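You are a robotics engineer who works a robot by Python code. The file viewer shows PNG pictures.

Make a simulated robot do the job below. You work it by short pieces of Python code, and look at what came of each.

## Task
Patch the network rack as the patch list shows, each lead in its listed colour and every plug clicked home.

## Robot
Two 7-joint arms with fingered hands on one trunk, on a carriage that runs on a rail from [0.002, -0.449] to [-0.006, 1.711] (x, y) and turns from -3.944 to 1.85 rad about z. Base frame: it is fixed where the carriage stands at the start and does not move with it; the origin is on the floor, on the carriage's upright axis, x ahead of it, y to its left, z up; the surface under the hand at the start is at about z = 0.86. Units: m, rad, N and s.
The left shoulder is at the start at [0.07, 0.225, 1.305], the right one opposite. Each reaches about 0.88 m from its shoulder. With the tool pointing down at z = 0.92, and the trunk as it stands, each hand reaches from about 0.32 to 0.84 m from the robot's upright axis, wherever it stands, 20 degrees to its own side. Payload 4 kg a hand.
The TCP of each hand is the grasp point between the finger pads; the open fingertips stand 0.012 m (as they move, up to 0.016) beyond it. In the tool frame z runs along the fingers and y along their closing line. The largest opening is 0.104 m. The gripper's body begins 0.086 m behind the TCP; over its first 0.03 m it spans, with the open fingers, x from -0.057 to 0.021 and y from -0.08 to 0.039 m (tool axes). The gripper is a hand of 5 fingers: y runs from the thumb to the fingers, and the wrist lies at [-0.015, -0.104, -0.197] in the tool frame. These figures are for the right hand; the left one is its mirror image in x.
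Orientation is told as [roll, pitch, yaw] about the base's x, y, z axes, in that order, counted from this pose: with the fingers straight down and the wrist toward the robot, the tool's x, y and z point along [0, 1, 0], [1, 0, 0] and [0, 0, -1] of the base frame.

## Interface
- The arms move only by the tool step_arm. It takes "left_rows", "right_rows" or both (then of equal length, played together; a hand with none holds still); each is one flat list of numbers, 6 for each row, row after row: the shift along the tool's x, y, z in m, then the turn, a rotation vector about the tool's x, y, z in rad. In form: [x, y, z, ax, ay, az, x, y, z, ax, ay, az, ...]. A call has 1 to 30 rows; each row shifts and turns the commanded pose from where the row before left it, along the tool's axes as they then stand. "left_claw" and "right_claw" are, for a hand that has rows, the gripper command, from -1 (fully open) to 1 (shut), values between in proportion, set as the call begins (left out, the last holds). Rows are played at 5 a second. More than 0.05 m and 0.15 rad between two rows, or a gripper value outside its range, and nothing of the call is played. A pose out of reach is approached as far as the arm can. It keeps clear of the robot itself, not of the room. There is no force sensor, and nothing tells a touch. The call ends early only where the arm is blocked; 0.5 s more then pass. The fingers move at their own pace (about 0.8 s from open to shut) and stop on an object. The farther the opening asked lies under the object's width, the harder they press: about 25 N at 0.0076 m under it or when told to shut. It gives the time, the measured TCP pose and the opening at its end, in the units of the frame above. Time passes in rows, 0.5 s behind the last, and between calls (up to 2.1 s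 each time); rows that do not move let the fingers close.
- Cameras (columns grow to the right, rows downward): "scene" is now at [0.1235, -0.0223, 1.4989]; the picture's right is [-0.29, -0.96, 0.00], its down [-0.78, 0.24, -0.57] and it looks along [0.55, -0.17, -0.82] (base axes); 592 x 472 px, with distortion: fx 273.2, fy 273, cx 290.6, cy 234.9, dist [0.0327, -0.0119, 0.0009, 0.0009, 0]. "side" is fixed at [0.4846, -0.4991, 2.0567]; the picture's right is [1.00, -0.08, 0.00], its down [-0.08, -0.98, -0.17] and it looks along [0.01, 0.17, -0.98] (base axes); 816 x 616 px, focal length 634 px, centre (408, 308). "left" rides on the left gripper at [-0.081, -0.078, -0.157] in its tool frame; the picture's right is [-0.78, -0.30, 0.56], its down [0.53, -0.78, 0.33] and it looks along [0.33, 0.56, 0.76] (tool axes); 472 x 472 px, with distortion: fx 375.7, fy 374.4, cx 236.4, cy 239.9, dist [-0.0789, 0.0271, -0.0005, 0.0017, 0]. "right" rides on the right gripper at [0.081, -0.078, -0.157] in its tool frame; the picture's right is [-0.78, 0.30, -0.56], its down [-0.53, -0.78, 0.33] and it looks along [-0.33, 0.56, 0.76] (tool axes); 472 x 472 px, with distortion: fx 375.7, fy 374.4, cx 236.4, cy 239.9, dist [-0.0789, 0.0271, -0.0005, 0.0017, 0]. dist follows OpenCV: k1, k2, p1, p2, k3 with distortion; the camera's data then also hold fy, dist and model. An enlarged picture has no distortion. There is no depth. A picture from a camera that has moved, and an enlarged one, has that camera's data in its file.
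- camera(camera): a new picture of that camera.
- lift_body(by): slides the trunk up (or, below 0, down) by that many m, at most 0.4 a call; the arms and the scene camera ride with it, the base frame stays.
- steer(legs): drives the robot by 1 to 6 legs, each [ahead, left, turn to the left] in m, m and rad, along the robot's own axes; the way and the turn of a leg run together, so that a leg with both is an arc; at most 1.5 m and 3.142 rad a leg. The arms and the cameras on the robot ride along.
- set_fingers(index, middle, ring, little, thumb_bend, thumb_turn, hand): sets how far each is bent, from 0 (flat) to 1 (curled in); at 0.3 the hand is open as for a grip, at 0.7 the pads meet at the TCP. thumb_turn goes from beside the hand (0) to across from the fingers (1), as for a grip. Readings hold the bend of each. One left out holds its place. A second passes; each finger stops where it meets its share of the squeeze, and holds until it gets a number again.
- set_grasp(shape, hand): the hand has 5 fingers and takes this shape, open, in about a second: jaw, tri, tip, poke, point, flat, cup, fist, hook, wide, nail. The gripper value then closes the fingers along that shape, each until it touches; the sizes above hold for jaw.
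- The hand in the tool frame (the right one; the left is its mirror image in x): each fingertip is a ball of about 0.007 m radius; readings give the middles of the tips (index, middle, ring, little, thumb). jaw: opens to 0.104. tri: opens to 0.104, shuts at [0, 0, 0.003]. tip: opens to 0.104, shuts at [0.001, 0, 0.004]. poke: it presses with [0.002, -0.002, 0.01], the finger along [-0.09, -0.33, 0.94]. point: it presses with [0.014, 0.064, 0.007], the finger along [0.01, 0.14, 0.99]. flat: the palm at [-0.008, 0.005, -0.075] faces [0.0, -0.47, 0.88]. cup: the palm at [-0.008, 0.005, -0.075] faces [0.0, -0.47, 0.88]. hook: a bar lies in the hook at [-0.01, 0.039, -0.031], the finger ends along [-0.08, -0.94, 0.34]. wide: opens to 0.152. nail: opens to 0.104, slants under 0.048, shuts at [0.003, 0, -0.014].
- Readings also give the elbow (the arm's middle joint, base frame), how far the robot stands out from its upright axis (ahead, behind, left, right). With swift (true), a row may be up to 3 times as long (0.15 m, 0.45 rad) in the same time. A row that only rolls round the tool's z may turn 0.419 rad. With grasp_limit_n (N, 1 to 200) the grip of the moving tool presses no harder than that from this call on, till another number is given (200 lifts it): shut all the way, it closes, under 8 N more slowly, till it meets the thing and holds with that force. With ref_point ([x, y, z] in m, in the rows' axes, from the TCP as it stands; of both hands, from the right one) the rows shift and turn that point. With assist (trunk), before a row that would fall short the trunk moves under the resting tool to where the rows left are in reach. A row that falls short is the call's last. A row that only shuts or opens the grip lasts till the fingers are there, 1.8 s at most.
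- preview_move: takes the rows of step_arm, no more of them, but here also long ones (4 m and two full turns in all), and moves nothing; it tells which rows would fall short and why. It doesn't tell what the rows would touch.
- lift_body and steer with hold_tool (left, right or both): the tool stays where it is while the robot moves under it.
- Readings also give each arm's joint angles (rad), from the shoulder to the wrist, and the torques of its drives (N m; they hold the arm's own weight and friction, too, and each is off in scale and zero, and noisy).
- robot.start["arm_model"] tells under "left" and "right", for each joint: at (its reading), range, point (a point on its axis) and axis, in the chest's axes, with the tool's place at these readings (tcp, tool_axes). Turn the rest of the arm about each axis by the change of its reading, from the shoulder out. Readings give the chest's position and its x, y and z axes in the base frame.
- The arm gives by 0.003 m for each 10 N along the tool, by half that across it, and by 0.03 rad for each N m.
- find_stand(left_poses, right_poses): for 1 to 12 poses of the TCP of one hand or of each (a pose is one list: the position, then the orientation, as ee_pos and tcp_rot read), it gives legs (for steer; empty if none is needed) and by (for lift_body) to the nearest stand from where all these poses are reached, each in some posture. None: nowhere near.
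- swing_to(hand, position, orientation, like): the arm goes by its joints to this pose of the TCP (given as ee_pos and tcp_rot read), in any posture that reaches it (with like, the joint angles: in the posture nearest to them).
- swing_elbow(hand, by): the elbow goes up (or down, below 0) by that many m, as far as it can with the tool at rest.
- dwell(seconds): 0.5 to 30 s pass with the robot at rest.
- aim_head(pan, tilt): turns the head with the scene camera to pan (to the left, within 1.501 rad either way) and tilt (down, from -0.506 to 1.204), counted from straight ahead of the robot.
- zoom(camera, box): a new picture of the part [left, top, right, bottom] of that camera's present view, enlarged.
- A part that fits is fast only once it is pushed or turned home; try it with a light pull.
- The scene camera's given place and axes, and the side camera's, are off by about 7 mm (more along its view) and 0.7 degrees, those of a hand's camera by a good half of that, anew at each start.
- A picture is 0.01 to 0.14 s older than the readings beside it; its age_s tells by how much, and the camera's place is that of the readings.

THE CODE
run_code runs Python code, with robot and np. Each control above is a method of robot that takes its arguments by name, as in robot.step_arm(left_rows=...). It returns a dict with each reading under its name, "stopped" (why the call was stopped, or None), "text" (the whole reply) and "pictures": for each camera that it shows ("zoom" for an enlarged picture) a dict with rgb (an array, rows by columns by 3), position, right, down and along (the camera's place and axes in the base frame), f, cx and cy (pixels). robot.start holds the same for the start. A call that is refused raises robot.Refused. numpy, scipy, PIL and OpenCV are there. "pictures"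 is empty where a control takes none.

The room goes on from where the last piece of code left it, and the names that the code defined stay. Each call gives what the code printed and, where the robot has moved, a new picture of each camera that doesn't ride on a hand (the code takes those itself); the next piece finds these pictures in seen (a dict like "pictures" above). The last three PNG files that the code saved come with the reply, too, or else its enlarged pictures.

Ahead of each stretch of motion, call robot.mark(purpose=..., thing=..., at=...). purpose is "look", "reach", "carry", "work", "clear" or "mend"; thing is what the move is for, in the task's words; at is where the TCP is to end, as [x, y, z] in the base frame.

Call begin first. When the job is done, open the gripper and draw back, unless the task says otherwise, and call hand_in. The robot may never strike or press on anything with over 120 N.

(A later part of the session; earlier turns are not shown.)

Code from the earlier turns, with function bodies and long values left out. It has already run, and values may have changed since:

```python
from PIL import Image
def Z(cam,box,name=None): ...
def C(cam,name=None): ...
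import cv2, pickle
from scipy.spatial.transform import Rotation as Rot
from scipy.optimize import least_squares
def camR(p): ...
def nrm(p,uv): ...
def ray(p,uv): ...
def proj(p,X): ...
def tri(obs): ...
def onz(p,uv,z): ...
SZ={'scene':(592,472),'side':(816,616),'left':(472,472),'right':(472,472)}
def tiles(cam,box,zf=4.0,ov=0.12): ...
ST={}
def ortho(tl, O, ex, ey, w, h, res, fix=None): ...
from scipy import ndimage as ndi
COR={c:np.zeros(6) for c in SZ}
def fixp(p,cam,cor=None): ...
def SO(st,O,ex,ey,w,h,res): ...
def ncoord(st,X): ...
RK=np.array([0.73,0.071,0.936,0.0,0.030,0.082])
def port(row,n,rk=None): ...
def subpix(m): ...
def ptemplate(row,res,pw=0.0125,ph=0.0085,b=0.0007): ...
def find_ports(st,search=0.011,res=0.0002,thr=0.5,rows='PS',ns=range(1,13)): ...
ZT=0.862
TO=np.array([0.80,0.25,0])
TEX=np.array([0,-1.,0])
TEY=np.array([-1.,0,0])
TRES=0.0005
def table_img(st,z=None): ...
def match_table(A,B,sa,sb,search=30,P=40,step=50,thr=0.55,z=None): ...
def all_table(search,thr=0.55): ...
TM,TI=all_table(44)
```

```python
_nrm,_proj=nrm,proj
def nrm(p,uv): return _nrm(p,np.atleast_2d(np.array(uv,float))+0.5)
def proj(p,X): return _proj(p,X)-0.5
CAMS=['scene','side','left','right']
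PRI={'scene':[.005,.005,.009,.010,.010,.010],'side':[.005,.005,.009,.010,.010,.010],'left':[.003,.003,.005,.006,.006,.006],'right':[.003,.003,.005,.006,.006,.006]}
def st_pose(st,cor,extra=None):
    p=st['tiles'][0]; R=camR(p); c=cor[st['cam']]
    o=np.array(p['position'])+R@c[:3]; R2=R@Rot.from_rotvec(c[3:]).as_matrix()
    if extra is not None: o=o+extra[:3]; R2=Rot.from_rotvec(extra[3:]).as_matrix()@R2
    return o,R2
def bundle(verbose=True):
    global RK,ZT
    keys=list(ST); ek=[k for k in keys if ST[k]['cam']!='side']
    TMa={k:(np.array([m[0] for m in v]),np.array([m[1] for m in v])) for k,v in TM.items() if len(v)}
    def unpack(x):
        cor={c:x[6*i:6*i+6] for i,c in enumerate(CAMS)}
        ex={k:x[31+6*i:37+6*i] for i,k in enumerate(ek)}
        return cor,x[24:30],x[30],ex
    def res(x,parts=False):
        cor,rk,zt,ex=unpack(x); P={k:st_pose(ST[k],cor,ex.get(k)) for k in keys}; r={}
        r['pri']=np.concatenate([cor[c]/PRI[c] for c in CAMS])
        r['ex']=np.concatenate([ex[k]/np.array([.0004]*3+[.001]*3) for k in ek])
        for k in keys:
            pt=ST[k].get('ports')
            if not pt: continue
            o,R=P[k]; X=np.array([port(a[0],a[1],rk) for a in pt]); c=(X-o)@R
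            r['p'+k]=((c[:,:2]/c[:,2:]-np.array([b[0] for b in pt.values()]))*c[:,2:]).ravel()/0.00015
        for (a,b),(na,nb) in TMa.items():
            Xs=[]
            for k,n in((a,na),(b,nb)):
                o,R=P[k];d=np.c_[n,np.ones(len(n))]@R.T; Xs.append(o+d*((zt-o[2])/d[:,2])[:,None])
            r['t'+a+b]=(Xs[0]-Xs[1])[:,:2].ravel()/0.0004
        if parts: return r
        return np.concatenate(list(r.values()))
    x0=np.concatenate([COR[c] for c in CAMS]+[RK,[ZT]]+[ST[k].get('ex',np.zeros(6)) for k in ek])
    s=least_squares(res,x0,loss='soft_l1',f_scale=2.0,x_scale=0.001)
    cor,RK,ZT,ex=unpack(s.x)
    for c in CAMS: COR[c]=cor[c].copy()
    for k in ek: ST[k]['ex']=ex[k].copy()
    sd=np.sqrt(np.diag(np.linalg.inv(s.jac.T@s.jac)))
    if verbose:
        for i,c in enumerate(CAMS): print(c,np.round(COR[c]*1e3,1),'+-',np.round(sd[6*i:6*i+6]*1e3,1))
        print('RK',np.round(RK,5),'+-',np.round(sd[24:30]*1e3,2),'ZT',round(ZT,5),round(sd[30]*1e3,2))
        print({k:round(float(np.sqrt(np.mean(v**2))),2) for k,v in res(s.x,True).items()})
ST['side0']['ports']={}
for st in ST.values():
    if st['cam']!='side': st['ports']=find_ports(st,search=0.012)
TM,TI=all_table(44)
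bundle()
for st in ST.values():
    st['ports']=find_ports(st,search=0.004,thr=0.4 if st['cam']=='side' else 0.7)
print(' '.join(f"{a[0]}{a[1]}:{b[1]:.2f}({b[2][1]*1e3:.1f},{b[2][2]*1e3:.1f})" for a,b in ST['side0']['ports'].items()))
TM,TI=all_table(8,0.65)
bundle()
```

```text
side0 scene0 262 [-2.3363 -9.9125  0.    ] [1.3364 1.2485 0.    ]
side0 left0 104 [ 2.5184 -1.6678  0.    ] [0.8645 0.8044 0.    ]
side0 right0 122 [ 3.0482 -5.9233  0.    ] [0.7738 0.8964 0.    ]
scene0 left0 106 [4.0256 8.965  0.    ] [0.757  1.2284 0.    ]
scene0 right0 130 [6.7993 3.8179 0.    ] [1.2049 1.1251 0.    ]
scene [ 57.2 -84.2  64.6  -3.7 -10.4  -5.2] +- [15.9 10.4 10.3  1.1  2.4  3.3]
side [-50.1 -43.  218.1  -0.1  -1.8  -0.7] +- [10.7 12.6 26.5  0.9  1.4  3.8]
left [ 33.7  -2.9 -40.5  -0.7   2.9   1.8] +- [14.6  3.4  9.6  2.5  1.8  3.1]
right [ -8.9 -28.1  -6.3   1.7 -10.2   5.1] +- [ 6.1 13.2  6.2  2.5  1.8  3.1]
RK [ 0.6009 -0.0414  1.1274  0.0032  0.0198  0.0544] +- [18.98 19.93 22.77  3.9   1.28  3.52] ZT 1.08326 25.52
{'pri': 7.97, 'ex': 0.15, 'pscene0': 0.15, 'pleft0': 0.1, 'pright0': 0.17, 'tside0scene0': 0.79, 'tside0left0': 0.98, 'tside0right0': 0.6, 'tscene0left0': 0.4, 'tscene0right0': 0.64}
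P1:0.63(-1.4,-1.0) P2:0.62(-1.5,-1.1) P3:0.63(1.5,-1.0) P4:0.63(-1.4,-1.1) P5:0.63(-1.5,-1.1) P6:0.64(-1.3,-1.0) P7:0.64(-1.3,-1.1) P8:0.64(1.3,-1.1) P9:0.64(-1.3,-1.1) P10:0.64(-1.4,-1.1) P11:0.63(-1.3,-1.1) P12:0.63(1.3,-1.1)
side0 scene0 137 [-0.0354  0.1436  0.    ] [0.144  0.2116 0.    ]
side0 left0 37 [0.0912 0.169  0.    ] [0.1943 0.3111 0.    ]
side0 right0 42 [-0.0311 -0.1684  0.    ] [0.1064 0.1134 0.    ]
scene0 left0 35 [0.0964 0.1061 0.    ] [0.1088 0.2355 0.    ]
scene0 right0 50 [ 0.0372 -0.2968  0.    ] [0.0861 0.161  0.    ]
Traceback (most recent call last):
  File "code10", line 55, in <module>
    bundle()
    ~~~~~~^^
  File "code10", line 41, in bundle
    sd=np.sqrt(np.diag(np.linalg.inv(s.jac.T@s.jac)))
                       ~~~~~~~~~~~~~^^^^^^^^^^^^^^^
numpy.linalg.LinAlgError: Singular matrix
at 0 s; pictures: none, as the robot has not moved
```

```python
def rob(r,k=2.0): return np.sign(r)*np.sqrt(2*k*k*(np.sqrt(1+(r/k)**2)-1))
def bundle(verbose=True,fixpitch=None):
    global RK,ZT
    keys=list(ST); ek=[k for k in keys if ST[k]['cam']!='side']
    TMa={k:(np.array([m[0] for m in v]),np.array([m[1] for m in v])) for k,v in TM.items() if len(v)}
    def unpack(x):
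        cor={c:x[6*i:6*i+6] for i,c in enumerate(CAMS)}
        ex={k:x[31+6*i:37+6*i] for i,k in enumerate(ek)}
        return cor,x[24:30],x[30],ex
    def res(x,parts=False):
        cor,rk,zt,ex=unpack(x); P={k:st_pose(ST[k],cor,ex.get(k)) for k in keys}; r={}
        r['pri']=np.concatenate([cor[c]/PRI[c] for c in CAMS])
        r['ex']=np.concatenate([ex[k]/np.array([.0004]*3+[.001]*3) for k in ek])
        if fixpitch: r['pitch']=np.array([(rk[4]-fixpitch)/1e-6])
        sc=0.03/rk[4]
        for k in keys:
            pt=ST[k].get('ports')
            if not pt: continue
            o,R=P[k]; X=np.array([port(a[0],a[1],rk) for a in pt]); c=(X-o)@R
            r['p'+k]=rob(((c[:,:2]/c[:,2:]-np.array([b[0] for b in pt.values()]))*c[:,2:]).ravel()*sc/0.00015)
        for (a,b),(na,nb) in TMa.items():
            Xs=[]
            for k,n in((a,na),(b,nb)):
                o,R=P[k];d=np.c_[n,np.ones(len(n))]@R.T; Xs.append(o+d*((zt-o[2])/d[:,2])[:,None])
            r['t'+a+b]=rob((Xs[0]-Xs[1])[:,:2].ravel()*sc/0.0004)
        if parts: return r
        return np.concatenate(list(r.values()))
    x0=np.concatenate([COR[c] for c in CAMS]+[RK,[ZT]]+[ST[k].get('ex',np.zeros(6)) for k in ek])
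    s=least_squares(res,x0,x_scale=0.001,diff_step=None,method='lm')
    cor,RK,ZT,ex=unpack(s.x)
    for c in CAMS: COR[c]=cor[c].copy()
    for k in ek: ST[k]['ex']=ex[k].copy()
    sd=np.sqrt(np.diag(np.linalg.pinv(s.jac.T@s.jac)))
    if verbose:
        for i,c in enumerate(CAMS): print(c,np.round(COR[c]*1e3,1),'+-',np.round(sd[6*i:6*i+6]*1e3,1))
        print('RK',[round(float(a),5) for a in RK],'+-',np.round(sd[24:30]*1e3,2),'ZT',round(ZT,5),round(sd[30]*1e3,2))
        print({k:round(float(np.sqrt(np.mean(v**2))),2) for k,v in res(s.x,True).items()})
COR={c:np.zeros(6) for c in SZ}; RK=np.array([0.73,0.071,0.936,0.0,0.030,0.082]); ZT=0.862
for st in ST.values():
    st.pop('ex',None); st['ports']=find_ports(st,search=0.012) if st['cam']!='side' else {}
TM,TI=all_table(44)
bundle()
for st in ST.values():
    if st['cam']!='side': st['ports']=find_ports(st,search=0.004,thr=0.7)
TM,TI=all_table(8,0.65)
bundle()
ex=-np.array([-np.sin(RK[3]),np.cos(RK[3]),0])
ims=[SO(ST[k],port('P',1)-ex*0.09+[0,0,0.04],ex,[0,0,-1],0.48,0.15,0.0005) for k in ST]
Image.fromarray(np.vstack(ims)).save('c.png')
```

```text
side0 scene0 262 [-2.3363 -9.9125  0.    ] [1.3364 1.2485 0.    ]
side0 left0 104 [ 2.5184 -1.6678  0.    ] [0.8645 0.8044 0.    ]
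side0 right0 122 [ 3.0482 -5.9233  0.    ] [0.7738 0.8964 0.    ]
scene0 left0 106 [4.0256 8.965  0.    ] [0.757  1.2284 0.    ]
scene0 right0 130 [6.7993 3.8179 0.    ] [1.2049 1.1251 0.    ]
scene [ -1.1  -2.2  -0.6  -3.6 -10.   -4.6] +- [2.6 2.9 3.1 1.  2.2 3. ]
side [ 1.8  0.2  3.5 -0.5 -1.1 -0.1] +- [2.8 2.4 6.  0.6 1.  3.4]
left [-1.4  0.9 -2.2 -0.3  3.   2.3] +- [2.1 2.  3.  2.2 1.6 2.8]
right [ 0.3  1.6  3.   1.1 -9.8  5.5] +- [2.  2.1 2.8 2.2 1.6 2.8]
RK [0.73592, 0.08135, 0.92983, 0.00255, 0.03088, 0.08464] +- [4.41 3.79 5.96 3.45 0.29 0.79] ZT 0.86116 6.54
{'pri': 0.54, 'ex': 0.09, 'pscene0': 0.23, 'pleft0': 0.14, 'pright0': 0.21, 'tside0scene0': 0.84, 'tside0left0': 0.94, 'tside0right0': 0.76, 'tscene0left0': 0.56, 'tscene0right0': 0.82}
side0 scene0 280 [ 0.0276 -0.0129  0.    ] [0.2784 0.3365 0.    ]
side0 left0 96 [0.0793 0.0315 0.    ] [0.3093 0.2698 0.    ]
side0 right0 122 [ 0.0513 -0.2171  0.    ] [0.2839 0.2598 0.    ]
scene0 left0 96 [0.062  0.1228 0.    ] [0.1789 0.2802 0.    ]
scene0 right0 128 [ 0.0755 -0.1073  0.    ] [0.2618 0.3894 0.    ]
scene [-1.2 -2.6 -0.8 -4.1 -9.9 -4.3] +- [2.6 2.9 3.1 1.  2.2 3. ]
side [ 1.9  1.1  4.1  0.5 -1.4  0.4] +- [2.8 2.4 6.  0.5 0.9 3.4]
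left [-1.6  1.  -2.3 -0.3  3.3  2.7] +- [2.1 2.  3.  2.2 1.6 2.8]
right [ 0.1  1.7  2.9  1.1 -9.9  5.9] +- [2.  2.1 2.8 2.2 1.6 2.8]
RK [0.73572, 0.08129, 0.93012, 0.00204, 0.03087, 0.08462] +- [4.4  3.79 5.95 3.46 0.29 0.79] ZT 0.86155 6.53
{'pri': 0.56, 'ex': 0.09, 'pscene0': 0.24, 'pleft0': 0.14, 'pright0': 0.29, 'tside0scene0': 0.65, 'tside0left0': 0.62, 'tside0right0': 0.62, 'tscene0left0': 0.53, 'tscene0right0': 0.7}
at 0 s; pictures: c.png
```

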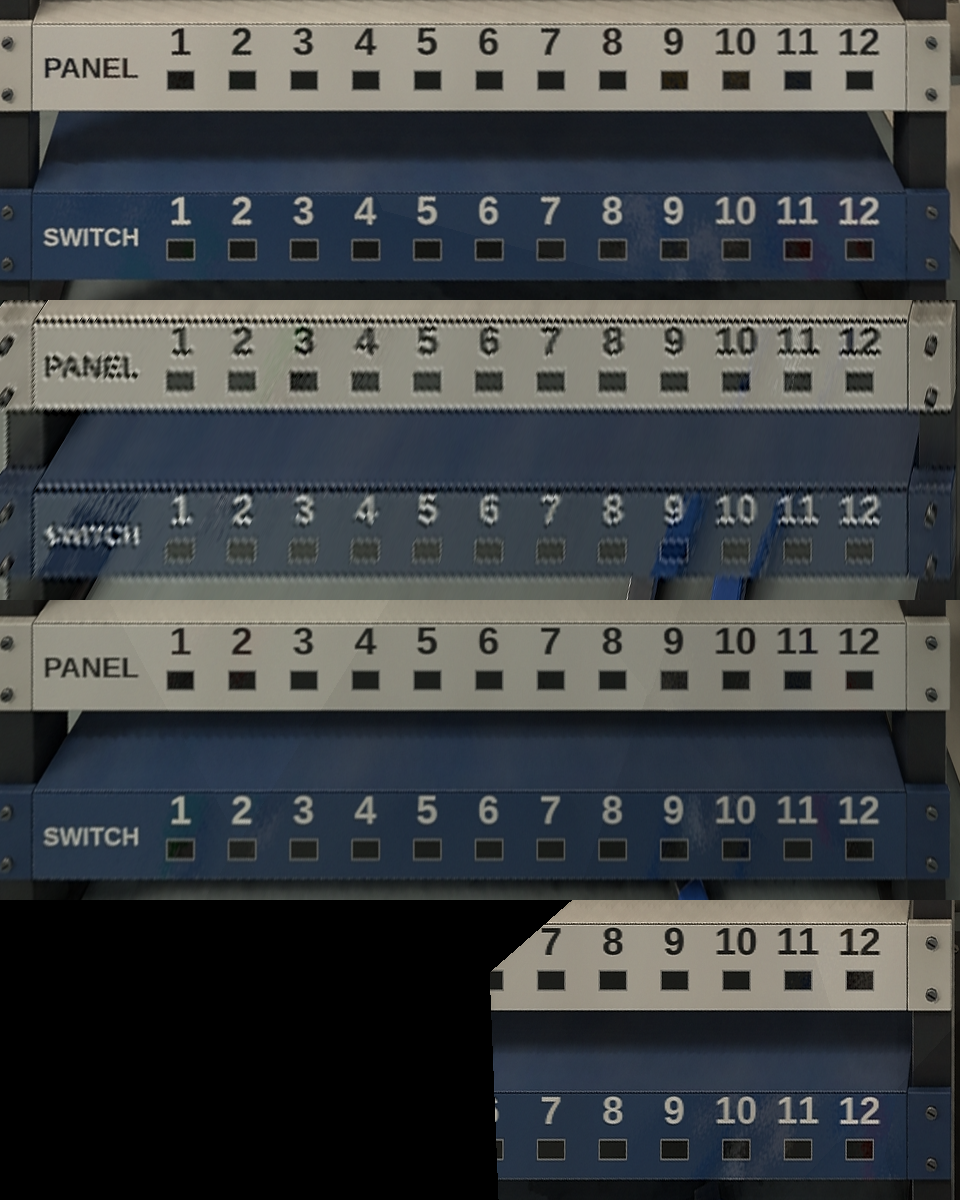

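```python
def ZAT(cam,X,zf=6.0,name=None,ref=None):
    p=ref if ref is not None else C(cam)
    u,v=proj(fixp(p,cam),X)[0]; W,H=SZ[cam]; w,h=W/zf,H/zf
    l=min(max(u-w/2,0),W-w);t=min(max(v-h/2,0),H-h)
    return fixp(Z(cam,[int(round(l)),int(round(t)),int(round(l+w)),int(round(t+h))],name),cam)
Xy=[0.668,-0.645,0.866]
a=ZAT('side',Xy); b=ZAT('right',[0.668,-0.63,0.866]); c=ZAT('scene',Xy)
def up(p,X,half,k):
    u,v=proj(p,X)[0]; u=int(u);v=int(v)
    im=Image.fromarray(p['rgb']).crop((u-half,v-half,u+half,v+half)).resize((2*half*k,2*half*k),Image.BICUBIC); return im,(u-half,v-half,k)
for p,n,hh,k in((a,'a',110,4),(b,'b',110,4),(c,'c',88,5)):
    im,o=up(p,Xy,hh,k); im.save(n+'.png'); print(n,o)
```

```text
a (301, 200, 4)
b (162, 150, 4)
c (210, 153, 5)
at 0 s; pictures: a.png, b.png, c.png
```

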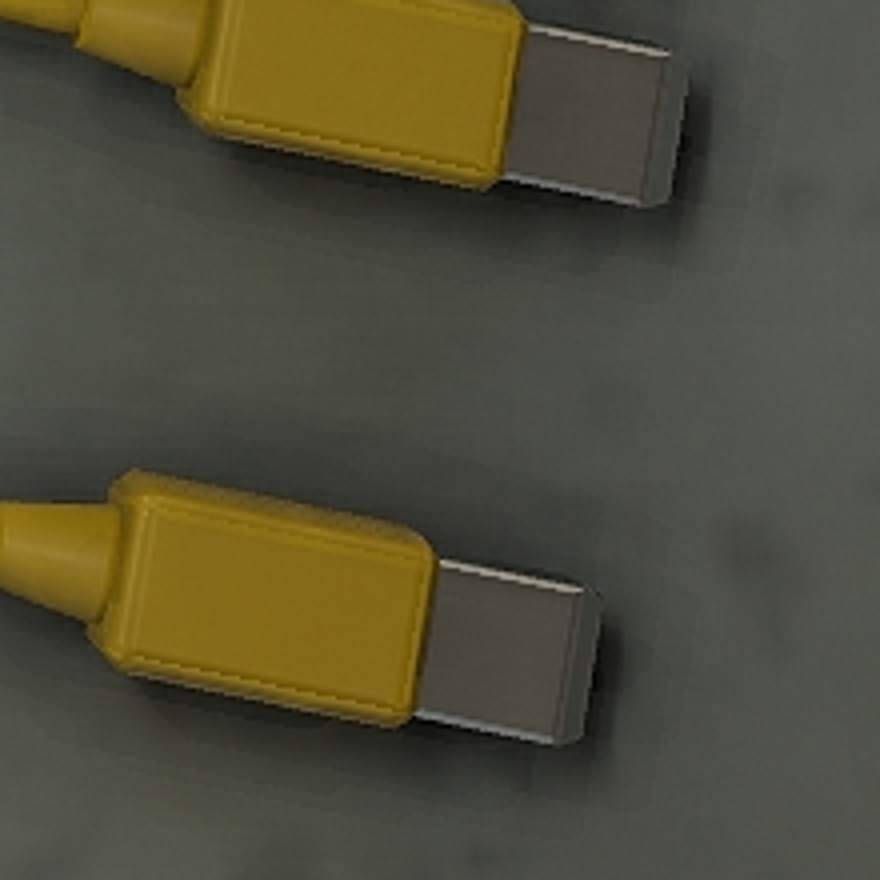

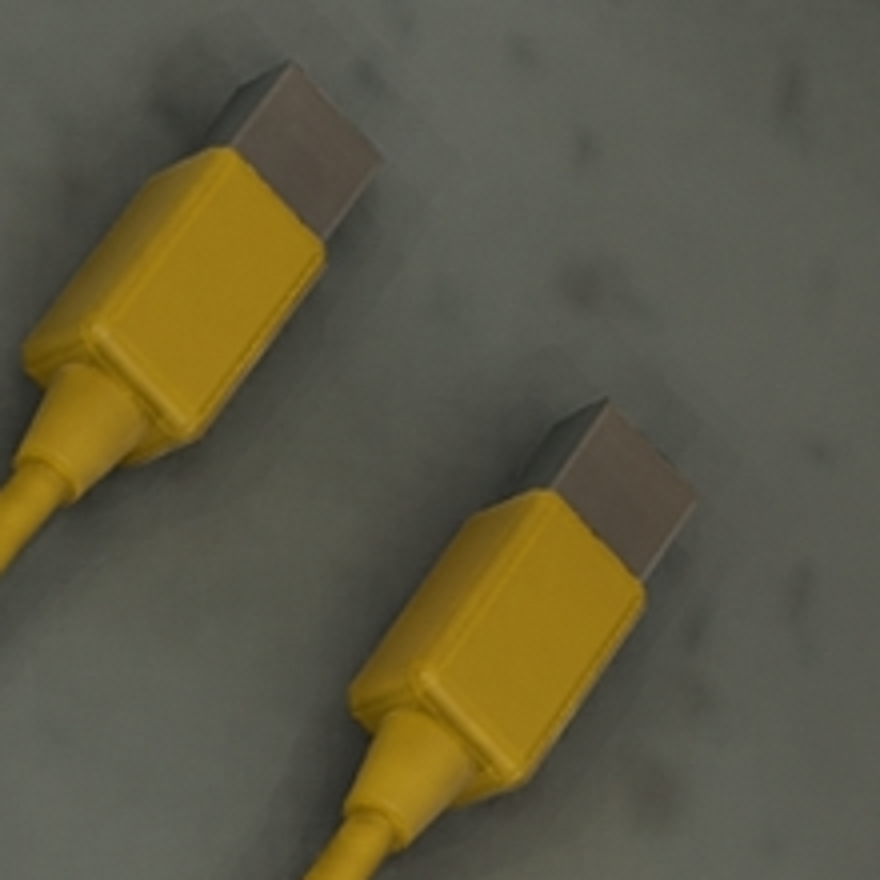

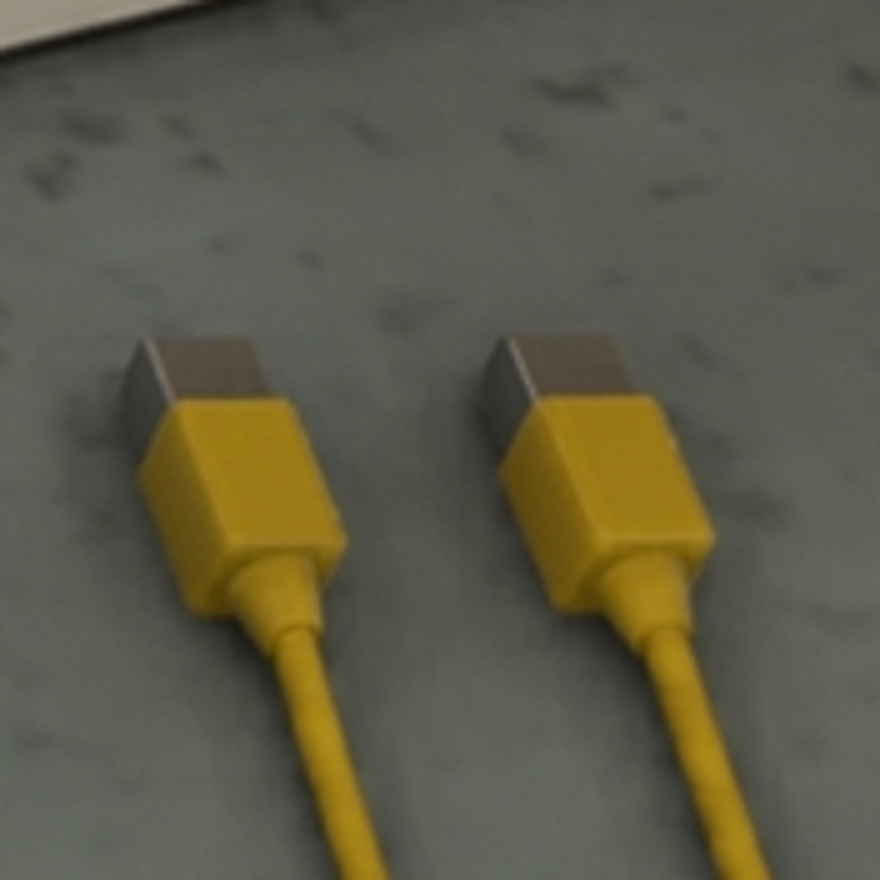

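```python
AM=robot.start['arm_model']
R_REF=np.array([[0,1,0],[1,0,0],[0,0,-1.]]).T
def rpy2R(r): return Rot.from_euler('xyz',r).as_matrix()@R_REF
def R2rpy(R): return Rot.from_matrix(R@R_REF.T).as_euler('xyz')
def skew(a): return np.array([[0,-a[2],a[1]],[a[2],0,-a[0]],[-a[1],a[0],0]])
class Arm:
    def __init__(s,h):
        m=AM[h]; s.at=np.array(m['at']); s.rng=np.array(m['range']); s.pt=np.array(m['point']); s.ax=np.array(m['axis']); s.ax/=np.linalg.norm(s.ax,axis=1,keepdims=True)
        s.tcp=np.array(m['tcp']); U,_,Vt=np.linalg.svd(np.array(m['tool_axes']).T); s.R=U@Vt; s.K=[skew(a) for a in s.ax]; s.K2=[k@k for k in s.K]
    def fk(s,q):
        R=np.eye(3);t=np.zeros(3);P=[];A=[]
        for i in range(7):
            P.append(R@s.pt[i]+t);A.append(R@s.ax[i]); d=q[i]-s.at[i]
            Ri=np.eye(3)+np.sin(d)*s.K[i]+(1-np.cos(d))*s.K2[i]
            t=t+R@(s.pt[i]-Ri@s.pt[i]);R=R@Ri
        return R@s.tcp+t,R@s.R,np.array(P),np.array(A)
    def ik(s,p,R,q0,it=60,center=0.05):
        q=np.array(q0,float); mid=s.rng.mean(1); half=(s.rng[:,1]-s.rng[:,0])/2
        for k in range(it):
            t,Rc,P,A=s.fk(q); e=np.r_[p-t,0.3*Rot.from_matrix(R@Rc.T).as_rotvec()]
            J=np.vstack([np.cross(A,t-P).T,0.3*A.T]); Ji=J.T@np.linalg.inv(J@J.T+1e-4*np.eye(6))
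            dq=Ji@e
            if k<it-10: dq+=(np.eye(7)-Ji@J)@(-center*((q-mid)/half)**3*4)
            n=np.abs(dq).max(); q=np.clip(q+dq*min(1,0.4/(n+1e-9)),s.rng[:,0]+0.02,s.rng[:,1]-0.02)
        t,Rc,P,A=s.fk(q); err=np.linalg.norm(p-t)+0.3*np.linalg.norm(Rot.from_matrix(R@Rc.T).as_rotvec())
        return q,err,np.minimum(q-s.rng[:,0],s.rng[:,1]-q).min(),P
ARM={h:Arm(h) for h in('left','right')}
def Rz(a): return Rot.from_euler('z',a).as_matrix()
def graspR(yaw,alpha,hand='right',opt='A'):
    u=np.array([np.cos(yaw),np.sin(yaw),0]);w=np.array([0,0,1.])
    z=np.sin(alpha)*u-np.cos(alpha)*w; x=np.cos(alpha)*u+np.sin(alpha)*w
    if (hand=='right')!=(opt=='A'): x=-x
    return np.array([x,np.cross(z,x),z]).T
def reach(h,p,R,stand=(0,0,1.305),q0=None):
    Rc=Rz(stand[1]); c=np.array([0,stand[0],stand[2]])
    q,e,m,P=ARM[h].ik(Rc.T@(np.array(p)-c),Rc.T@R,ARM[h].at if q0 is None else q0)
    return q,e,m,P@Rc.T+c
al=np.radians(35)
for opt in 'AB':
  for zc_ in (1.305,1.15):
    print(opt,zc_)
    for y in (0.2,0.08,-0.1,-0.26,-0.45,-0.65):
        o=[]
        for (x,z,yaw) in((0.72,0.93,0),(0.72,1.015,0),(0.65,0.87,-0.4),(0.65,0.87,0.6),(0.56,0.87,0)):
            q,e,m,P=reach('right',[x,y,z],graspR(yaw,al,'right',opt),(0,0,zc_)); o.append(f"{e*1e3:5.0f}/{m:.2f}")
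        print(y,' '.join(o),np.round(q,2),np.round(P[3],2))
```

```text
A 1.305
0.2   710/0.02   686/0.02   655/0.02   780/0.02   591/0.02 [-1.13  2.55  1.2   1.83  1.24 -1.86  2.98] [ 0.34 -0.4   1.42]
0.08   604/0.02   571/0.02   545/0.02   656/0.02   505/0.02 [-1.13  2.55  1.15  1.88  1.14 -1.89  2.98] [ 0.34 -0.4   1.42]
-0.1   454/0.02   397/0.02   407/0.02   473/0.02   446/0.02 [-1.13  2.55  1.04  1.94  0.93 -1.88  2.98] [ 0.34 -0.4   1.42]
-0.26   336/0.02   245/0.02   358/0.02   375/0.02   422/0.02 [-1.13  2.55  0.84  1.95  0.72 -1.72  2.98] [ 0.34 -0.4   1.42]
-0.45   261/0.02   116/0.02     0/0.48     0/0.99     0/0.65 [ 0.09  0.25  0.12  1.65 -0.4  -1.19  1.75] [ 0.12 -0.31  0.98]
-0.65     0/0.39   210/0.02     0/0.56     0/0.47     0/1.13 [ 0.16  0.79 -0.04  1.23  0.09 -0.88  1.86] [ 0.13 -0.46  1.07]
A 1.15
0.2   681/0.02   690/0.02   615/0.02   669/0.02   530/0.02 [-1.13  2.55  1.28  1.79  1.38 -1.85  2.98] [ 0.34 -0.4   1.27]
0.08   560/0.02   567/0.02   491/0.02   509/0.02   400/0.02 [-1.13  2.55  1.25  1.85  1.28 -1.89  2.98] [ 0.34 -0.4   1.27]
-0.1   371/0.02   366/0.02   309/0.02   246/0.02   253/0.02 [-1.13  2.55  1.14  1.95  1.08 -1.87  2.98] [ 0.34 -0.4   1.27]
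-0.26   187/0.02   118/0.02   181/0.02    30/0.02   190/0.02 [-1.13  2.52  0.9   2.03  0.89 -1.67  2.98] [ 0.33 -0.41  1.26]
-0.45    22/0.02     0/0.12    98/0.02     5/0.02     0/0.40 [ 0.25  0.37  0.11  1.95 -0.26 -1.61  1.58] [ 0.17 -0.35  0.85]
-0.65    94/0.02     0/0.04     0/0.67     0/0.96     0/0.90 [ 0.22  1.24 -0.26  1.54  0.47 -1.11  2.04] [ 0.11 -0.54  1.04]
B 1.305
0.2   695/0.02   619/0.02   786/0.02   688/0.02   693/0.02 [-1.13  2.55  0.85  1.92 -0.04 -0.83  1.23] [ 0.34 -0.4   1.42]
0.08   541/0.02   457/0.02   611/0.02   561/0.02   520/0.02 [-1.13  2.55  0.72  1.89 -0.22 -0.63  1.3 ] [ 0.34 -0.41  1.41]
-0.1   360/0.02   240/0.02   393/0.02     0/0.70   305/0.02 [-1.13  2.55  0.46  1.81 -0.86 -0.45  1.78] [ 0.34 -0.41  1.41]
-0.26   284/0.02   252/0.02   272/0.02     0/0.40     0/0.92 [ 0.33  0.85 -0.59  1.59  1.47 -0.76 -1.67] [ 0.16 -0.47  1.09]
-0.45    14/0.18     0/0.43     0/1.02    73/0.20     0/0.79 [ 0.27  0.8  -0.09  1.16  1.63 -1.2  -2.21] [ 0.15 -0.47  1.08]
-0.65   173/0.02   151/0.02    78/0.02   247/0.08    72/0.02 [ 0.96  0.84 -0.37  0.05  1.65 -1.56 -2.87] [ 0.27 -0.47  1.19]
B 1.15
0.2   570/0.02   532/0.02   621/0.02   543/0.02   514/0.02 [-1.13  2.55  1.06  1.88  0.48 -0.65  0.8 ] [ 0.34 -0.4   1.26]
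0.08   441/0.02   350/0.02   425/0.02   387/0.02   310/0.02 [-1.13  2.55  0.94  1.9   0.45 -0.46  0.72] [ 0.34 -0.4   1.26]
-0.1   174/0.02    92/0.02   141/0.02     0/0.66    31/0.02 [-1.13  2.51  0.68  1.95  0.23 -0.15  0.72] [ 0.33 -0.42  1.26]
-0.26   125/0.02    42/0.02     8/0.02     0/0.45     0/0.66 [ 0.53  1.03 -0.56  1.86  1.49 -0.94 -1.34] [ 0.18 -0.51  1.  ]
-0.45     0/0.55   127/0.02     0/1.00    26/0.13     0/0.76 [ 0.33  1.07 -0.13  1.45  1.78 -1.24 -1.89] [ 0.14 -0.52  1.  ]
-0.65   129/0.36   142/0.02     9/0.02   189/0.02     6/0.03 [ 1.25  0.93 -0.3   0.06  1.37 -1.68 -2.72] [ 0.27 -0.49  1.1 ]
at 0 s; pictures: none, as the robot has not moved
```

```python
seedA=np.array([0.5,0.5,0.0,1.3,-0.2,-1.1,1.8]); seedB=np.array([0.6,0.7,-0.5,1.3,1.5,-0.8,-1.6])
for opt,seed in (('A',seedA),('B',seedB)):
  for zc_ in (1.35,1.25):
    print(opt,zc_,'dy = target y - stand y')
    for y in (0.1,-0.05,-0.2,-0.35,-0.5,-0.65,-0.8):
        o=[];qq=None
        for (x,z,yaw) in((0.72,0.93,0),(0.72,1.015,0),(0.65,0.87,-0.5),(0.72,0.87,0.5),(0.56,0.87,0)):
            q,e,m,P=reach('right',[x,y,z],graspR(yaw,al,'right',opt),(0,0,zc_),seed); o.append(f"{e*1e3:5.0f}/{m:.2f}")
            if qq is None: qq,PP=q,P
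        print(y,' '.join(o),np.round(qq,2),np.round(PP[3],2))
```

```text
A 1.35 dy = target y - stand y
0.1   293/0.02   300/0.02   343/0.02   178/0.02   135/0.02 [ 1.06 -0.38 -0.56  0.05 -0.64 -1.39  2.74] [ 0.35 -0.09  1.21]
-0.05     0/0.07     0/0.11   118/0.02     0/0.27     0/0.14 [ 0.89 -0.34 -0.54  0.46 -0.65 -1.37  2.51] [ 0.33 -0.1   1.16]
-0.2     0/0.30     0/0.30     0/0.15     0/0.47     0/0.32 [ 0.64 -0.1  -0.29  0.97 -0.72 -1.33  2.16] [ 0.29 -0.19  1.09]
-0.35     0/0.46     0/0.46     0/0.31     0/0.65     0/0.45 [ 0.58  0.06 -0.04  1.06 -0.65 -1.15  1.91] [ 0.27 -0.25  1.08]
-0.5     0/0.63     0/0.65     0/0.49     0/0.63     0/0.57 [ 0.66  0.23  0.18  0.89 -0.53 -0.93  1.71] [ 0.29 -0.31  1.1 ]
-0.65    15/0.21     0/0.58    23/0.02    89/0.03     0/0.79 [ 0.98  0.43  0.68  0.25 -0.87 -0.49  1.52] [ 0.33 -0.38  1.19]
-0.8   125/0.47    95/0.47   120/0.47   332/0.02    26/0.18 [ 0.8   0.73 -0.3   0.5   0.2  -0.59  1.53] [ 0.27 -0.45  1.19]
A 1.25 dy = target y - stand y
0.1   292/0.02  1280/0.02   350/0.02    14/0.02    74/0.02 [ 1.25 -0.38 -0.7   0.05 -0.38 -1.44  2.65] [ 0.37 -0.09  1.17]
-0.05     0/0.11     0/0.09    59/0.02     0/0.33     0/0.10 [ 0.86 -0.3  -0.51  0.85 -0.65 -1.62  2.27] [ 0.33 -0.12  1.05]
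-0.2     0/0.29     0/0.26     0/0.12     0/0.53     0/0.28 [ 0.68 -0.11 -0.26  1.21 -0.71 -1.53  1.96] [ 0.3  -0.18  1.  ]
-0.35     0/0.46     0/0.44     0/0.27     0/0.73     0/0.44 [ 0.64  0.06 -0.02  1.29 -0.6  -1.37  1.72] [ 0.29 -0.24  0.99]
-0.5     0/0.65     0/0.66     0/0.44     0/0.94     0/0.61 [ 0.69  0.25  0.17  1.15 -0.44 -1.18  1.54] [ 0.29 -0.31  1.01]
-0.65     0/0.63     0/0.79     0/0.71     9/0.16     0/0.85 [ 0.89  0.5   0.16  0.66 -0.25 -0.88  1.43] [ 0.31 -0.39  1.08]
-0.8    91/0.47    72/0.47    70/0.47   236/0.42     0/0.63 [ 0.94  0.75 -0.14  0.5   0.17 -0.72  1.33] [ 0.29 -0.45  1.12]
B 1.35 dy = target y - stand y
0.1     0/0.29     0/0.41     0/0.32    72/0.02     0/0.56 [ 0.98 -0.11 -1.    0.6   1.17 -0.6  -1.42] [ 0.35 -0.17  1.17]
-0.05     0/0.64     0/0.73     0/0.66    34/0.02     0/0.90 [ 0.86  0.24 -0.88  0.93  1.25 -0.74 -1.53] [ 0.33 -0.29  1.14]
-0.2     0/0.81     0/0.92     0/0.93    42/0.02     0/0.98 [ 0.78  0.41 -0.61  0.93  1.38 -0.93 -1.86] [ 0.3  -0.35  1.14]
-0.35     0/0.52     0/0.80     0/1.12    87/0.02     0/0.93 [ 0.87  0.46 -0.31  0.56  1.4  -1.16 -2.27] [ 0.32 -0.37  1.17]
-0.5    71/0.02    37/0.02     0/0.74   167/0.02     0/0.51 [ 1.12  0.55 -0.33  0.05  1.45 -1.32 -2.66] [ 0.34 -0.4   1.24]
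-0.65   190/0.02   161/0.02    91/0.02   288/0.02    78/0.06 [ 1.15  0.71 -0.36  0.05  1.44 -1.52 -2.74] [ 0.32 -0.44  1.26]
-0.8   338/0.02   321/0.02   250/0.02   437/0.02   257/0.02 [ 1.23  0.85 -0.36  0.05  1.31 -1.72 -2.84] [ 0.29 -0.48  1.29]
B 1.25 dy = target y - stand y
0.1     0/0.42     0/0.46     0/0.41    22/0.23     0/0.63 [ 1.09  0.02 -1.08  0.91  1.08 -0.76 -1.1 ] [ 0.38 -0.21  1.1 ]
-0.05     0/0.74     0/0.78     0/0.75     0/0.50     0/0.74 [ 0.98  0.34 -0.94  1.16  1.21 -0.87 -1.28] [ 0.35 -0.32  1.08]
-0.2     0/0.94     0/0.91     0/0.91     0/0.32     0/0.74 [ 0.88  0.54 -0.7   1.16  1.39 -1.01 -1.6 ] [ 0.31 -0.39  1.07]
-0.35     0/0.79     0/0.72     0/1.04    45/0.02     0/0.96 [ 0.89  0.61 -0.46  0.88  1.48 -1.22 -1.97] [ 0.3  -0.41  1.09]
-0.5    33/0.02    43/0.02     0/1.07   132/0.02     0/0.66 [ 1.28  0.59 -0.3   0.05  1.33 -1.41 -2.55] [ 0.35 -0.41  1.19]
-0.65   157/0.02   143/0.02    30/0.02   260/0.02    44/0.02 [ 1.32  0.75 -0.37  0.05  1.33 -1.59 -2.66] [ 0.32 -0.45  1.2 ]
-0.8   319/0.02   314/0.02   200/0.02   393/0.02   220/0.02 [ 1.41  0.89 -0.38  0.05  1.15 -1.78 -2.8 ] [ 0.29 -0.48  1.23]
at 0 s; pictures: none, as the robot has not moved
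```

```python
LAST=dict(robot.start)
def upd(r):
    for k,v in r.items():
        if k not in('pictures',): LAST[k]=v
    if r.get('stopped'): print('STOPPED:',r['stopped'])
    return r
robot.mark(purpose='reach',thing='plug of the green lead',at=[0.68,0.07,0.87])
r=upd(robot.set_grasp(shape='tip',hand='right')); print(r['text'])
a=C('right','a.png'); b=Z('side',[250,300,410,421],'b.png'); c=Z('scene',[460,0,592,140],'c.png')
```

```text
clock: 0.9
left_ee_pos: [0.5164, -0.0651, 1.2906]
left_tcp_rot: [-0.001, -0.001, 0.002]
left_finger_gap: 0.1036
left_shape: jaw
left_bend: [0.3, 0.3, 0.3, 0.3, 0.3, 0.97]
left_fingertips: [[-0.006, 0.0575, 0.0024], [0.011, 0.0596, 0.0039], [0.0285, 0.0596, 0.0006], [0.0433, 0.057, -0.0194], [0.0004, -0.059, 0.0021]]
left_joint angles: [1.866, 0.159, -1.342, 1.655, 1.234, -1.759, 1.426]
left_joint torques: [14.78, 1.17, 5.78, -1.23, -0.91, 0.06, 0.04]
left_elbow: [0.3899, 0.2616, 1.4093]
right_ee_pos: [0.3929, -0.417, 1.2964]
right_tcp_rot: [0.0, -0.002, 0.001]
right_finger_gap: 0.1035
right_shape: tip
right_bend: [0.31, 0.9, 0.92, 0.92, 0.3, 0.97]
right_fingertips: [[0.0004, 0.0581, 0.0031], [-0.009, -0.0031, -0.0424], [-0.0254, -0.0081, -0.0509], [-0.0365, -0.0099, -0.0562], [0.0003, -0.0591, 0.002]]
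right_joint angles: [0.578, 2.236, -0.328, 2.131, 2.026, -0.932, 0.316]
right_joint torques: [2.33, 9.31, 5.36, -4.05, -0.38, 0.77, -0.04]
right_elbow: [-0.0269, -0.4952, 1.4864]
trunk travel left (down, up): [-0.8, 0.14]
robot x, y, heading: [0.0027, 0.0023, 0.002]
stands out: [0.593, 0.228, 1.931, 0.669]
chest position: [-0.0011, 0.0005, 1.3052]
chest axes: [[1.0, 0.0, 0.0001], [0.0, 1.0, 0.0], [-0.0001, 0.0, 1.0]]
head pan, tilt: [-0.295, 0.96]
at 1 s; pictures: scene, side, a.png, b.png, c.png
```

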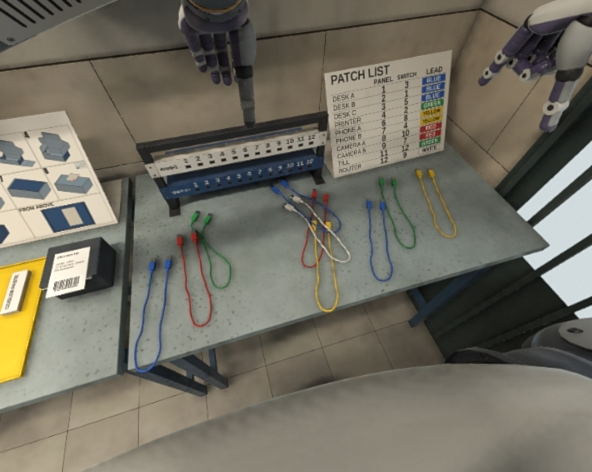

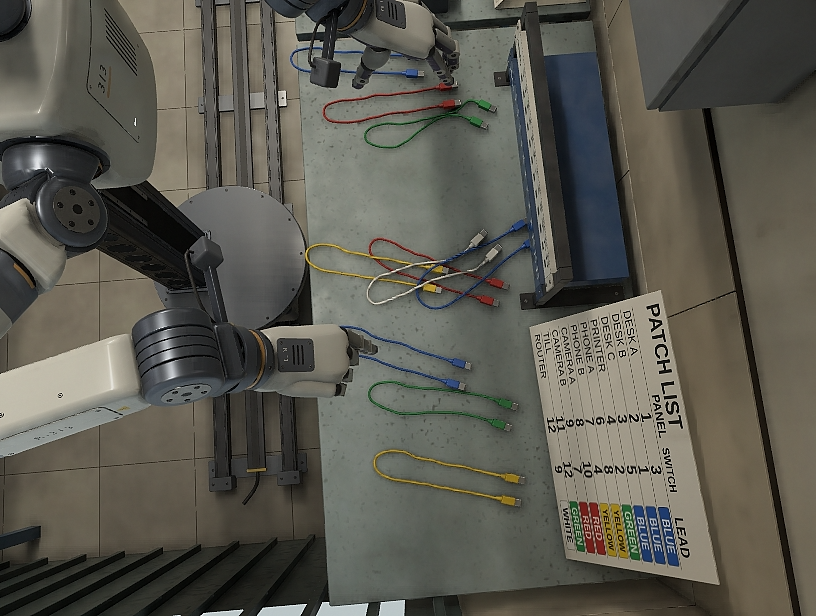

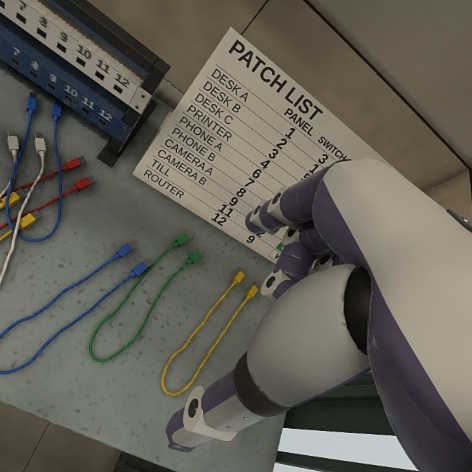

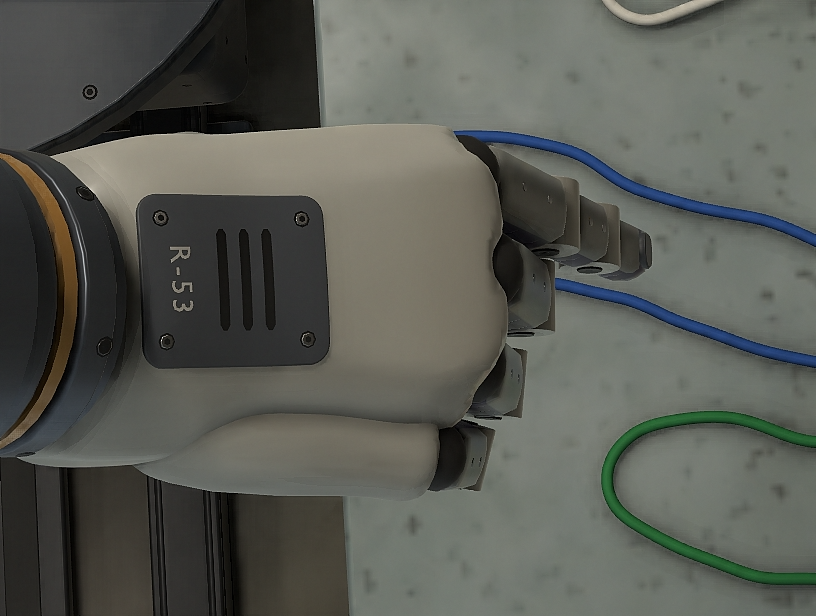

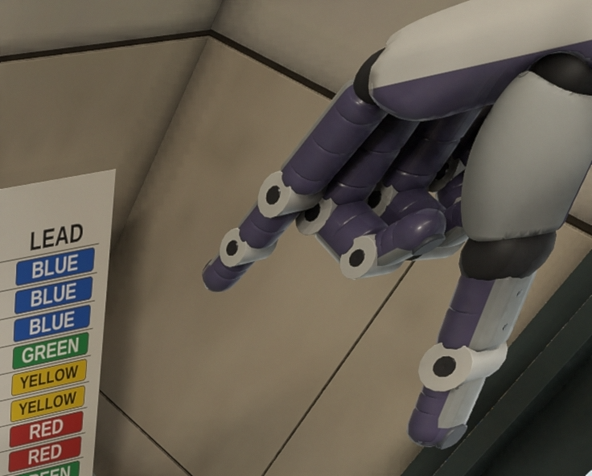

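```python
from scipy.spatial import ConvexHull
DIM=dict(L=0.024,W=0.016,H=0.013,r=0.0015,Ln=0.0135,Wn=0.012,Hn=0.008,tap=0.002,tw=0.0003,th=0.001,Lb=0.010,rb0=0.0046,rb1=0.003)
def parts(D=None):
    D=D or DIM
    r=D['r']
    body=np.array([[u,v,w] for u in(-D['L']+r,-r) for v in(-D['W']/2+r,D['W']/2-r) for w in(-D['H']/2+r,D['H']/2-r)])
    nose=np.array([[u,sv*(D['Wn']/2-a),sw*(D['Hn']/2-b)] for u,a,b in((0,0,0),(D['Ln']-D['tap'],0,0),(D['Ln'],D['tw'],D['th'])) for sv in(-1,1) for sw in(-1,1)])
    t=np.linspace(0,2*np.pi,16,endpoint=False)
    boot=np.array([[u,rr*np.cos(a),rr*np.sin(a)] for u,rr in((-D['L'],D['rb0']),(-D['L']-D['Lb'],D['rb1'])) for a in t])
    return {'body':(body,r),'nose':(nose,0),'boot':(boot,0)}
def sil(p,pos,R,D=None):
    # silhouette polygons (image) with the model point behind each vertex
    out={}
    for k,(V,r) in parts(D).items():
        uv=proj(p,V@R.T+pos); h=ConvexHull(uv).vertices; out[k]=(uv[h],h,r)
    return out
def samples(p,pos,R,D=None,step=0.001,occl=None):
    S=sil(p,pos,R,D); sc=p['f']/((pos-p['position'])@camR(p)[:,2]); out=[]
    camu=(np.array(p['position'])-pos)@R
    for k,(uv,h,r) in S.items():
        c=uv.mean(0)
        for i in range(len(uv)):
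            a,b=uv[i],uv[(i+1)%len(uv)]; Ls=np.linalg.norm(b-a)
            if Ls<0.0012*sc: continue
            n=np.array([(b-a)[1],-(b-a)[0]])/Ls
            if n@(a-c)<0: n=-n
            m=max(1,int(Ls/sc/step))
            for t in (np.arange(m)+.5)/m:
                q=a+(b-a)*t+n*r*sc; tag=k; ok=True
                for k2,(uv2,h2,r2) in S.items():
                    if k2==k: continue
                    d=cv2.pointPolygonTest(uv2.astype(np.float32),(float(q[0]),float(q[1])),True)+r2*sc
                    if d>-0.0005*sc:
                        if k=='body' and k2=='nose' and camu[0]<0: tag='bodynose'
                        else: ok=False
                if ok and occl is not None and occl(q): ok=False
                if ok: out.append((k,h[i],h[(i+1)%len(uv)],t,n,q,tag))
    return out,sc
def bil(img,pts):
    return cv2.remap(img,pts[...,0].astype(np.float32),pts[...,1].astype(np.float32),cv2.INTER_LINEAR,borderMode=cv2.BORDER_REPLICATE)
def feat(p,sig):
    f=p['rgb'].astype(np.float32)
    if sig>0.3: f=ndi.gaussian_filter(f,(sig,sig,0))
    s=f.sum(2,keepdims=True)+25
    return np.concatenate([f/s*2.2,np.log(s)*0.33],2).astype(np.float32)
def edge_search(p,F,smp,sc,rng):
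    n=max(3,int(rng*sc*2)); ts=np.arange(-n,n+1)*0.5
    q=np.array([s[5] for s in smp]);N=np.array([s[4] for s in smp]);T=np.c_[-N[:,1],N[:,0]]
    prof=0
    for o in(-0.0003,0,0.0003): prof=prof+bil(F,q[:,None,:]+T[:,None,:]*o*sc+N[:,None,:]*ts[None,:,None])/3
    g=np.gradient(prof,axis=1)*2*sc*0.0003
    isn=np.array([s[0]=='nose' for s in smp])
    wl=np.where(isn,1.0,p.get('wl',0.35))
    G=np.sqrt((g[...,:3]**2).sum(2)+(wl[:,None]*g[...,3])**2)
    Gw=G*np.exp(-0.5*(ts/(n*0.5*0.8))**2)
    j=Gw[:,1:-1].argmax(1)+1; I=np.arange(len(j))
    den=G[I,j-1]-2*G[I,j]+G[I,j+1]; dj=np.clip(np.where(den<-1e-9,(G[I,j-1]-G[I,j+1])/(2*np.minimum(den,-1e-9)),0),-1,1)
    H,W=F.shape[:2]; inside=(q[:,0]>2)&(q[:,1]>2)&(q[:,0]<W-3)&(q[:,1]<H-3)
    return q+N*(ts[j]+dj*0.5)[:,None],np.clip(G[I,j]/0.05,0,1)*inside*(G[I,j]>0.012)
def fit_plug(views,pos,R,free=(1,1,1,1,1,1),prior=None,dims=(),rngs=(0.003,0.002,0.0012,0.0008,0.0006),occl=None,D=None):
    D=dict(D or DIM); pos=np.array(pos,float); p0,R0=pos.copy(),R.copy(); free=np.array(free,bool)
    prior=np.array([0.01]*3+[0.5]*3) if prior is None else np.array(prior)
    Fs=[feat(p,max(0.6,0.00012*p['f']/np.linalg.norm(pos-p['position']))) for p in views]
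    for rng in rngs:
        obs=[]
        for i,(p,F) in enumerate(zip(views,Fs)):
            smp,sc=samples(p,pos,R,D,occl=occl[i] if occl else None)
            if not smp: continue
            tq,w=edge_search(p,F,smp,sc,rng); obs.append((p,smp,sc,tq,w*p.get('w',1.0)))
        def ap(x):
            d=np.zeros(6); d[free]=x[:free.sum()]; D2=dict(D)
            for k,v in zip(dims,x[free.sum():]): D2[k]=D[k]+v
            return pos+R@d[:3],R@Rot.from_rotvec(d[3:]).as_matrix(),D2
        def res(x,raw=False):
            P,Q,D2=ap(x); PT=parts(D2); rr=[]
            for p,smp,sc,tq,w in obs:
                V=np.array([PT[s[0]][0][s[1]]*(1-s[3])+PT[s[0]][0][s[2]]*s[3] for s in smp]); N=np.array([s[4] for s in smp]); rad=np.array([PT[s[0]][1] for s in smp])
                e=((proj(p,V@Q.T+P)-tq)*N).sum(1)/sc+rad
                if raw: rr.append((e,w)); continue
                k=max(rng*0.3,0.00018); rr.append(w*np.sign(e)*k*np.sqrt(np.log1p((e/k)**2))/0.0003)
            if raw: return rr
            rr.append(np.r_[R0.T@(P-p0),Rot.from_matrix(R0.T@Q).as_rotvec()]/prior)
            rr.append(x[free.sum():]/0.002)
            return np.concatenate(rr)
        s=least_squares(res,np.zeros(free.sum()+len(dims)),x_scale=np.r_[np.array([1e-3]*3+[.05]*3)[free],[1e-3]*len(dims)],max_nfev=12)
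        raw=res(s.x,True); pos,R,D=ap(s.x)
    info=[(round(float(((abs(e)<0.0003)&(w>0.2)).mean()),2),len(e)) for e,w in raw]
    sd=np.sqrt(np.diag(np.linalg.pinv(s.jac.T@s.jac)))
    return pos,R,D,info,sd
def overlay(p,pos,R,D=None,half=0.028,size=420,occl=None,extra=None,center=None):
    c=pos+R@np.array([-0.008,0,0]) if center is None else center
    sc=p['f']/((c-p['position'])@camR(p)[:,2]); uv=proj(p,c)[0]; k=size/(2*half*sc)
    M=np.array([[k,0,size/2-k*uv[0]],[0,k,size/2-k*uv[1]]]); im=cv2.warpAffine(p['rgb'],M,(size,size),flags=cv2.INTER_CUBIC)
    im=np.clip(im.astype(np.float32)*min(2.0,125/max(im[im>0].mean(),1)),0,255).astype(np.uint8)
    for s in samples(p,pos,R,D,occl=occl)[0]:
        q=M@np.r_[s[5],1]; cv2.circle(im,(int(round(q[0]*16)),int(round(q[1]*16))),20,(255,0,255),-1,cv2.LINE_AA,4)
    for X in (extra or []):
        q=M@np.r_[proj(p,X)[0],1]; cv2.drawMarker(im,(int(round(q[0])),int(round(q[1]))),(0,255,255),cv2.MARKER_CROSS,8,1)
    return im
va,vb,vc=ZAT('side',Xy),ZAT('right',[0.668,-0.63,0.866]),ZAT('scene',Xy)
f0=onz(va,[(301+428/4,200+635/4)],ZT+0.012)[0]; f0[2]=ZT+0.0065
pos,R,D,info,sd=fit_plug([va,vb,vc],f0,Rz(-0.29),dims=('L','W','H','Ln','Wn','Hn','Lb','rb0','rb1','r'))
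print(pos,pos[2]-ZT,Rot.from_matrix(R).as_euler('xyz'),{k:round(v*1e3,2) for k,v in D.items()},info,sd*1e3)
Image.fromarray(np.hstack([overlay(p,pos,R,D) for p in(va,vb,vc)])).save('a.png')
```

```text
[ 0.6644 -0.6578  0.868 ] 0.006473710610716332 [ 0.0378 -0.0246 -0.2718] {'L': np.float64(22.83), 'W': np.float64(13.22), 'H': np.float64(11.64), 'r': np.float64(0.69), 'Ln': np.float64(13.05), 'Wn': np.float64(12.23), 'Hn': np.float64(5.1), 'tap': 2.0, 'tw': 0.3, 'th': 1.0, 'Lb': np.float64(9.25), 'rb0': np.float64(5.02), 'rb1': np.float64(3.16)} [(0.89, 111), (0.86, 101), (0.81, 102)] [ 0.0989  0.0715  0.1546 21.1362  8.9046  4.1305  0.2223  0.2673  0.371   0.1567  0.2815  0.7117  0.2966  0.1782  0.1287  0.3776]
at 1 s; pictures: a.png
```

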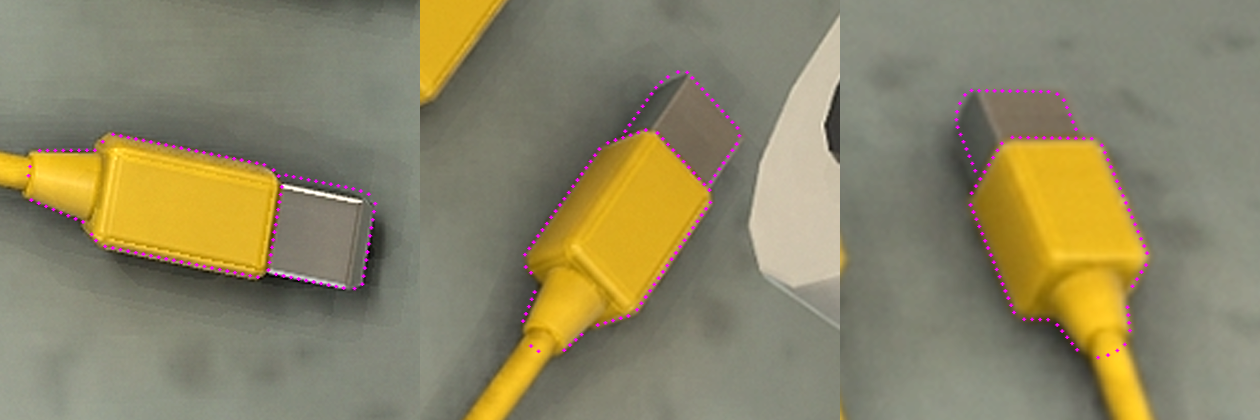

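```python
za=fixp(Z('side',[490,0,816,246],'a.png'),'side'); zl=fixp(Z('left',[0,0,300,300],'b.png'),'left'); zs=fixp(Z('scene',[0,0,330,263],'c.png'),'scene')
```

```text
at 1 s; pictures: a.png, b.png, c.png
```

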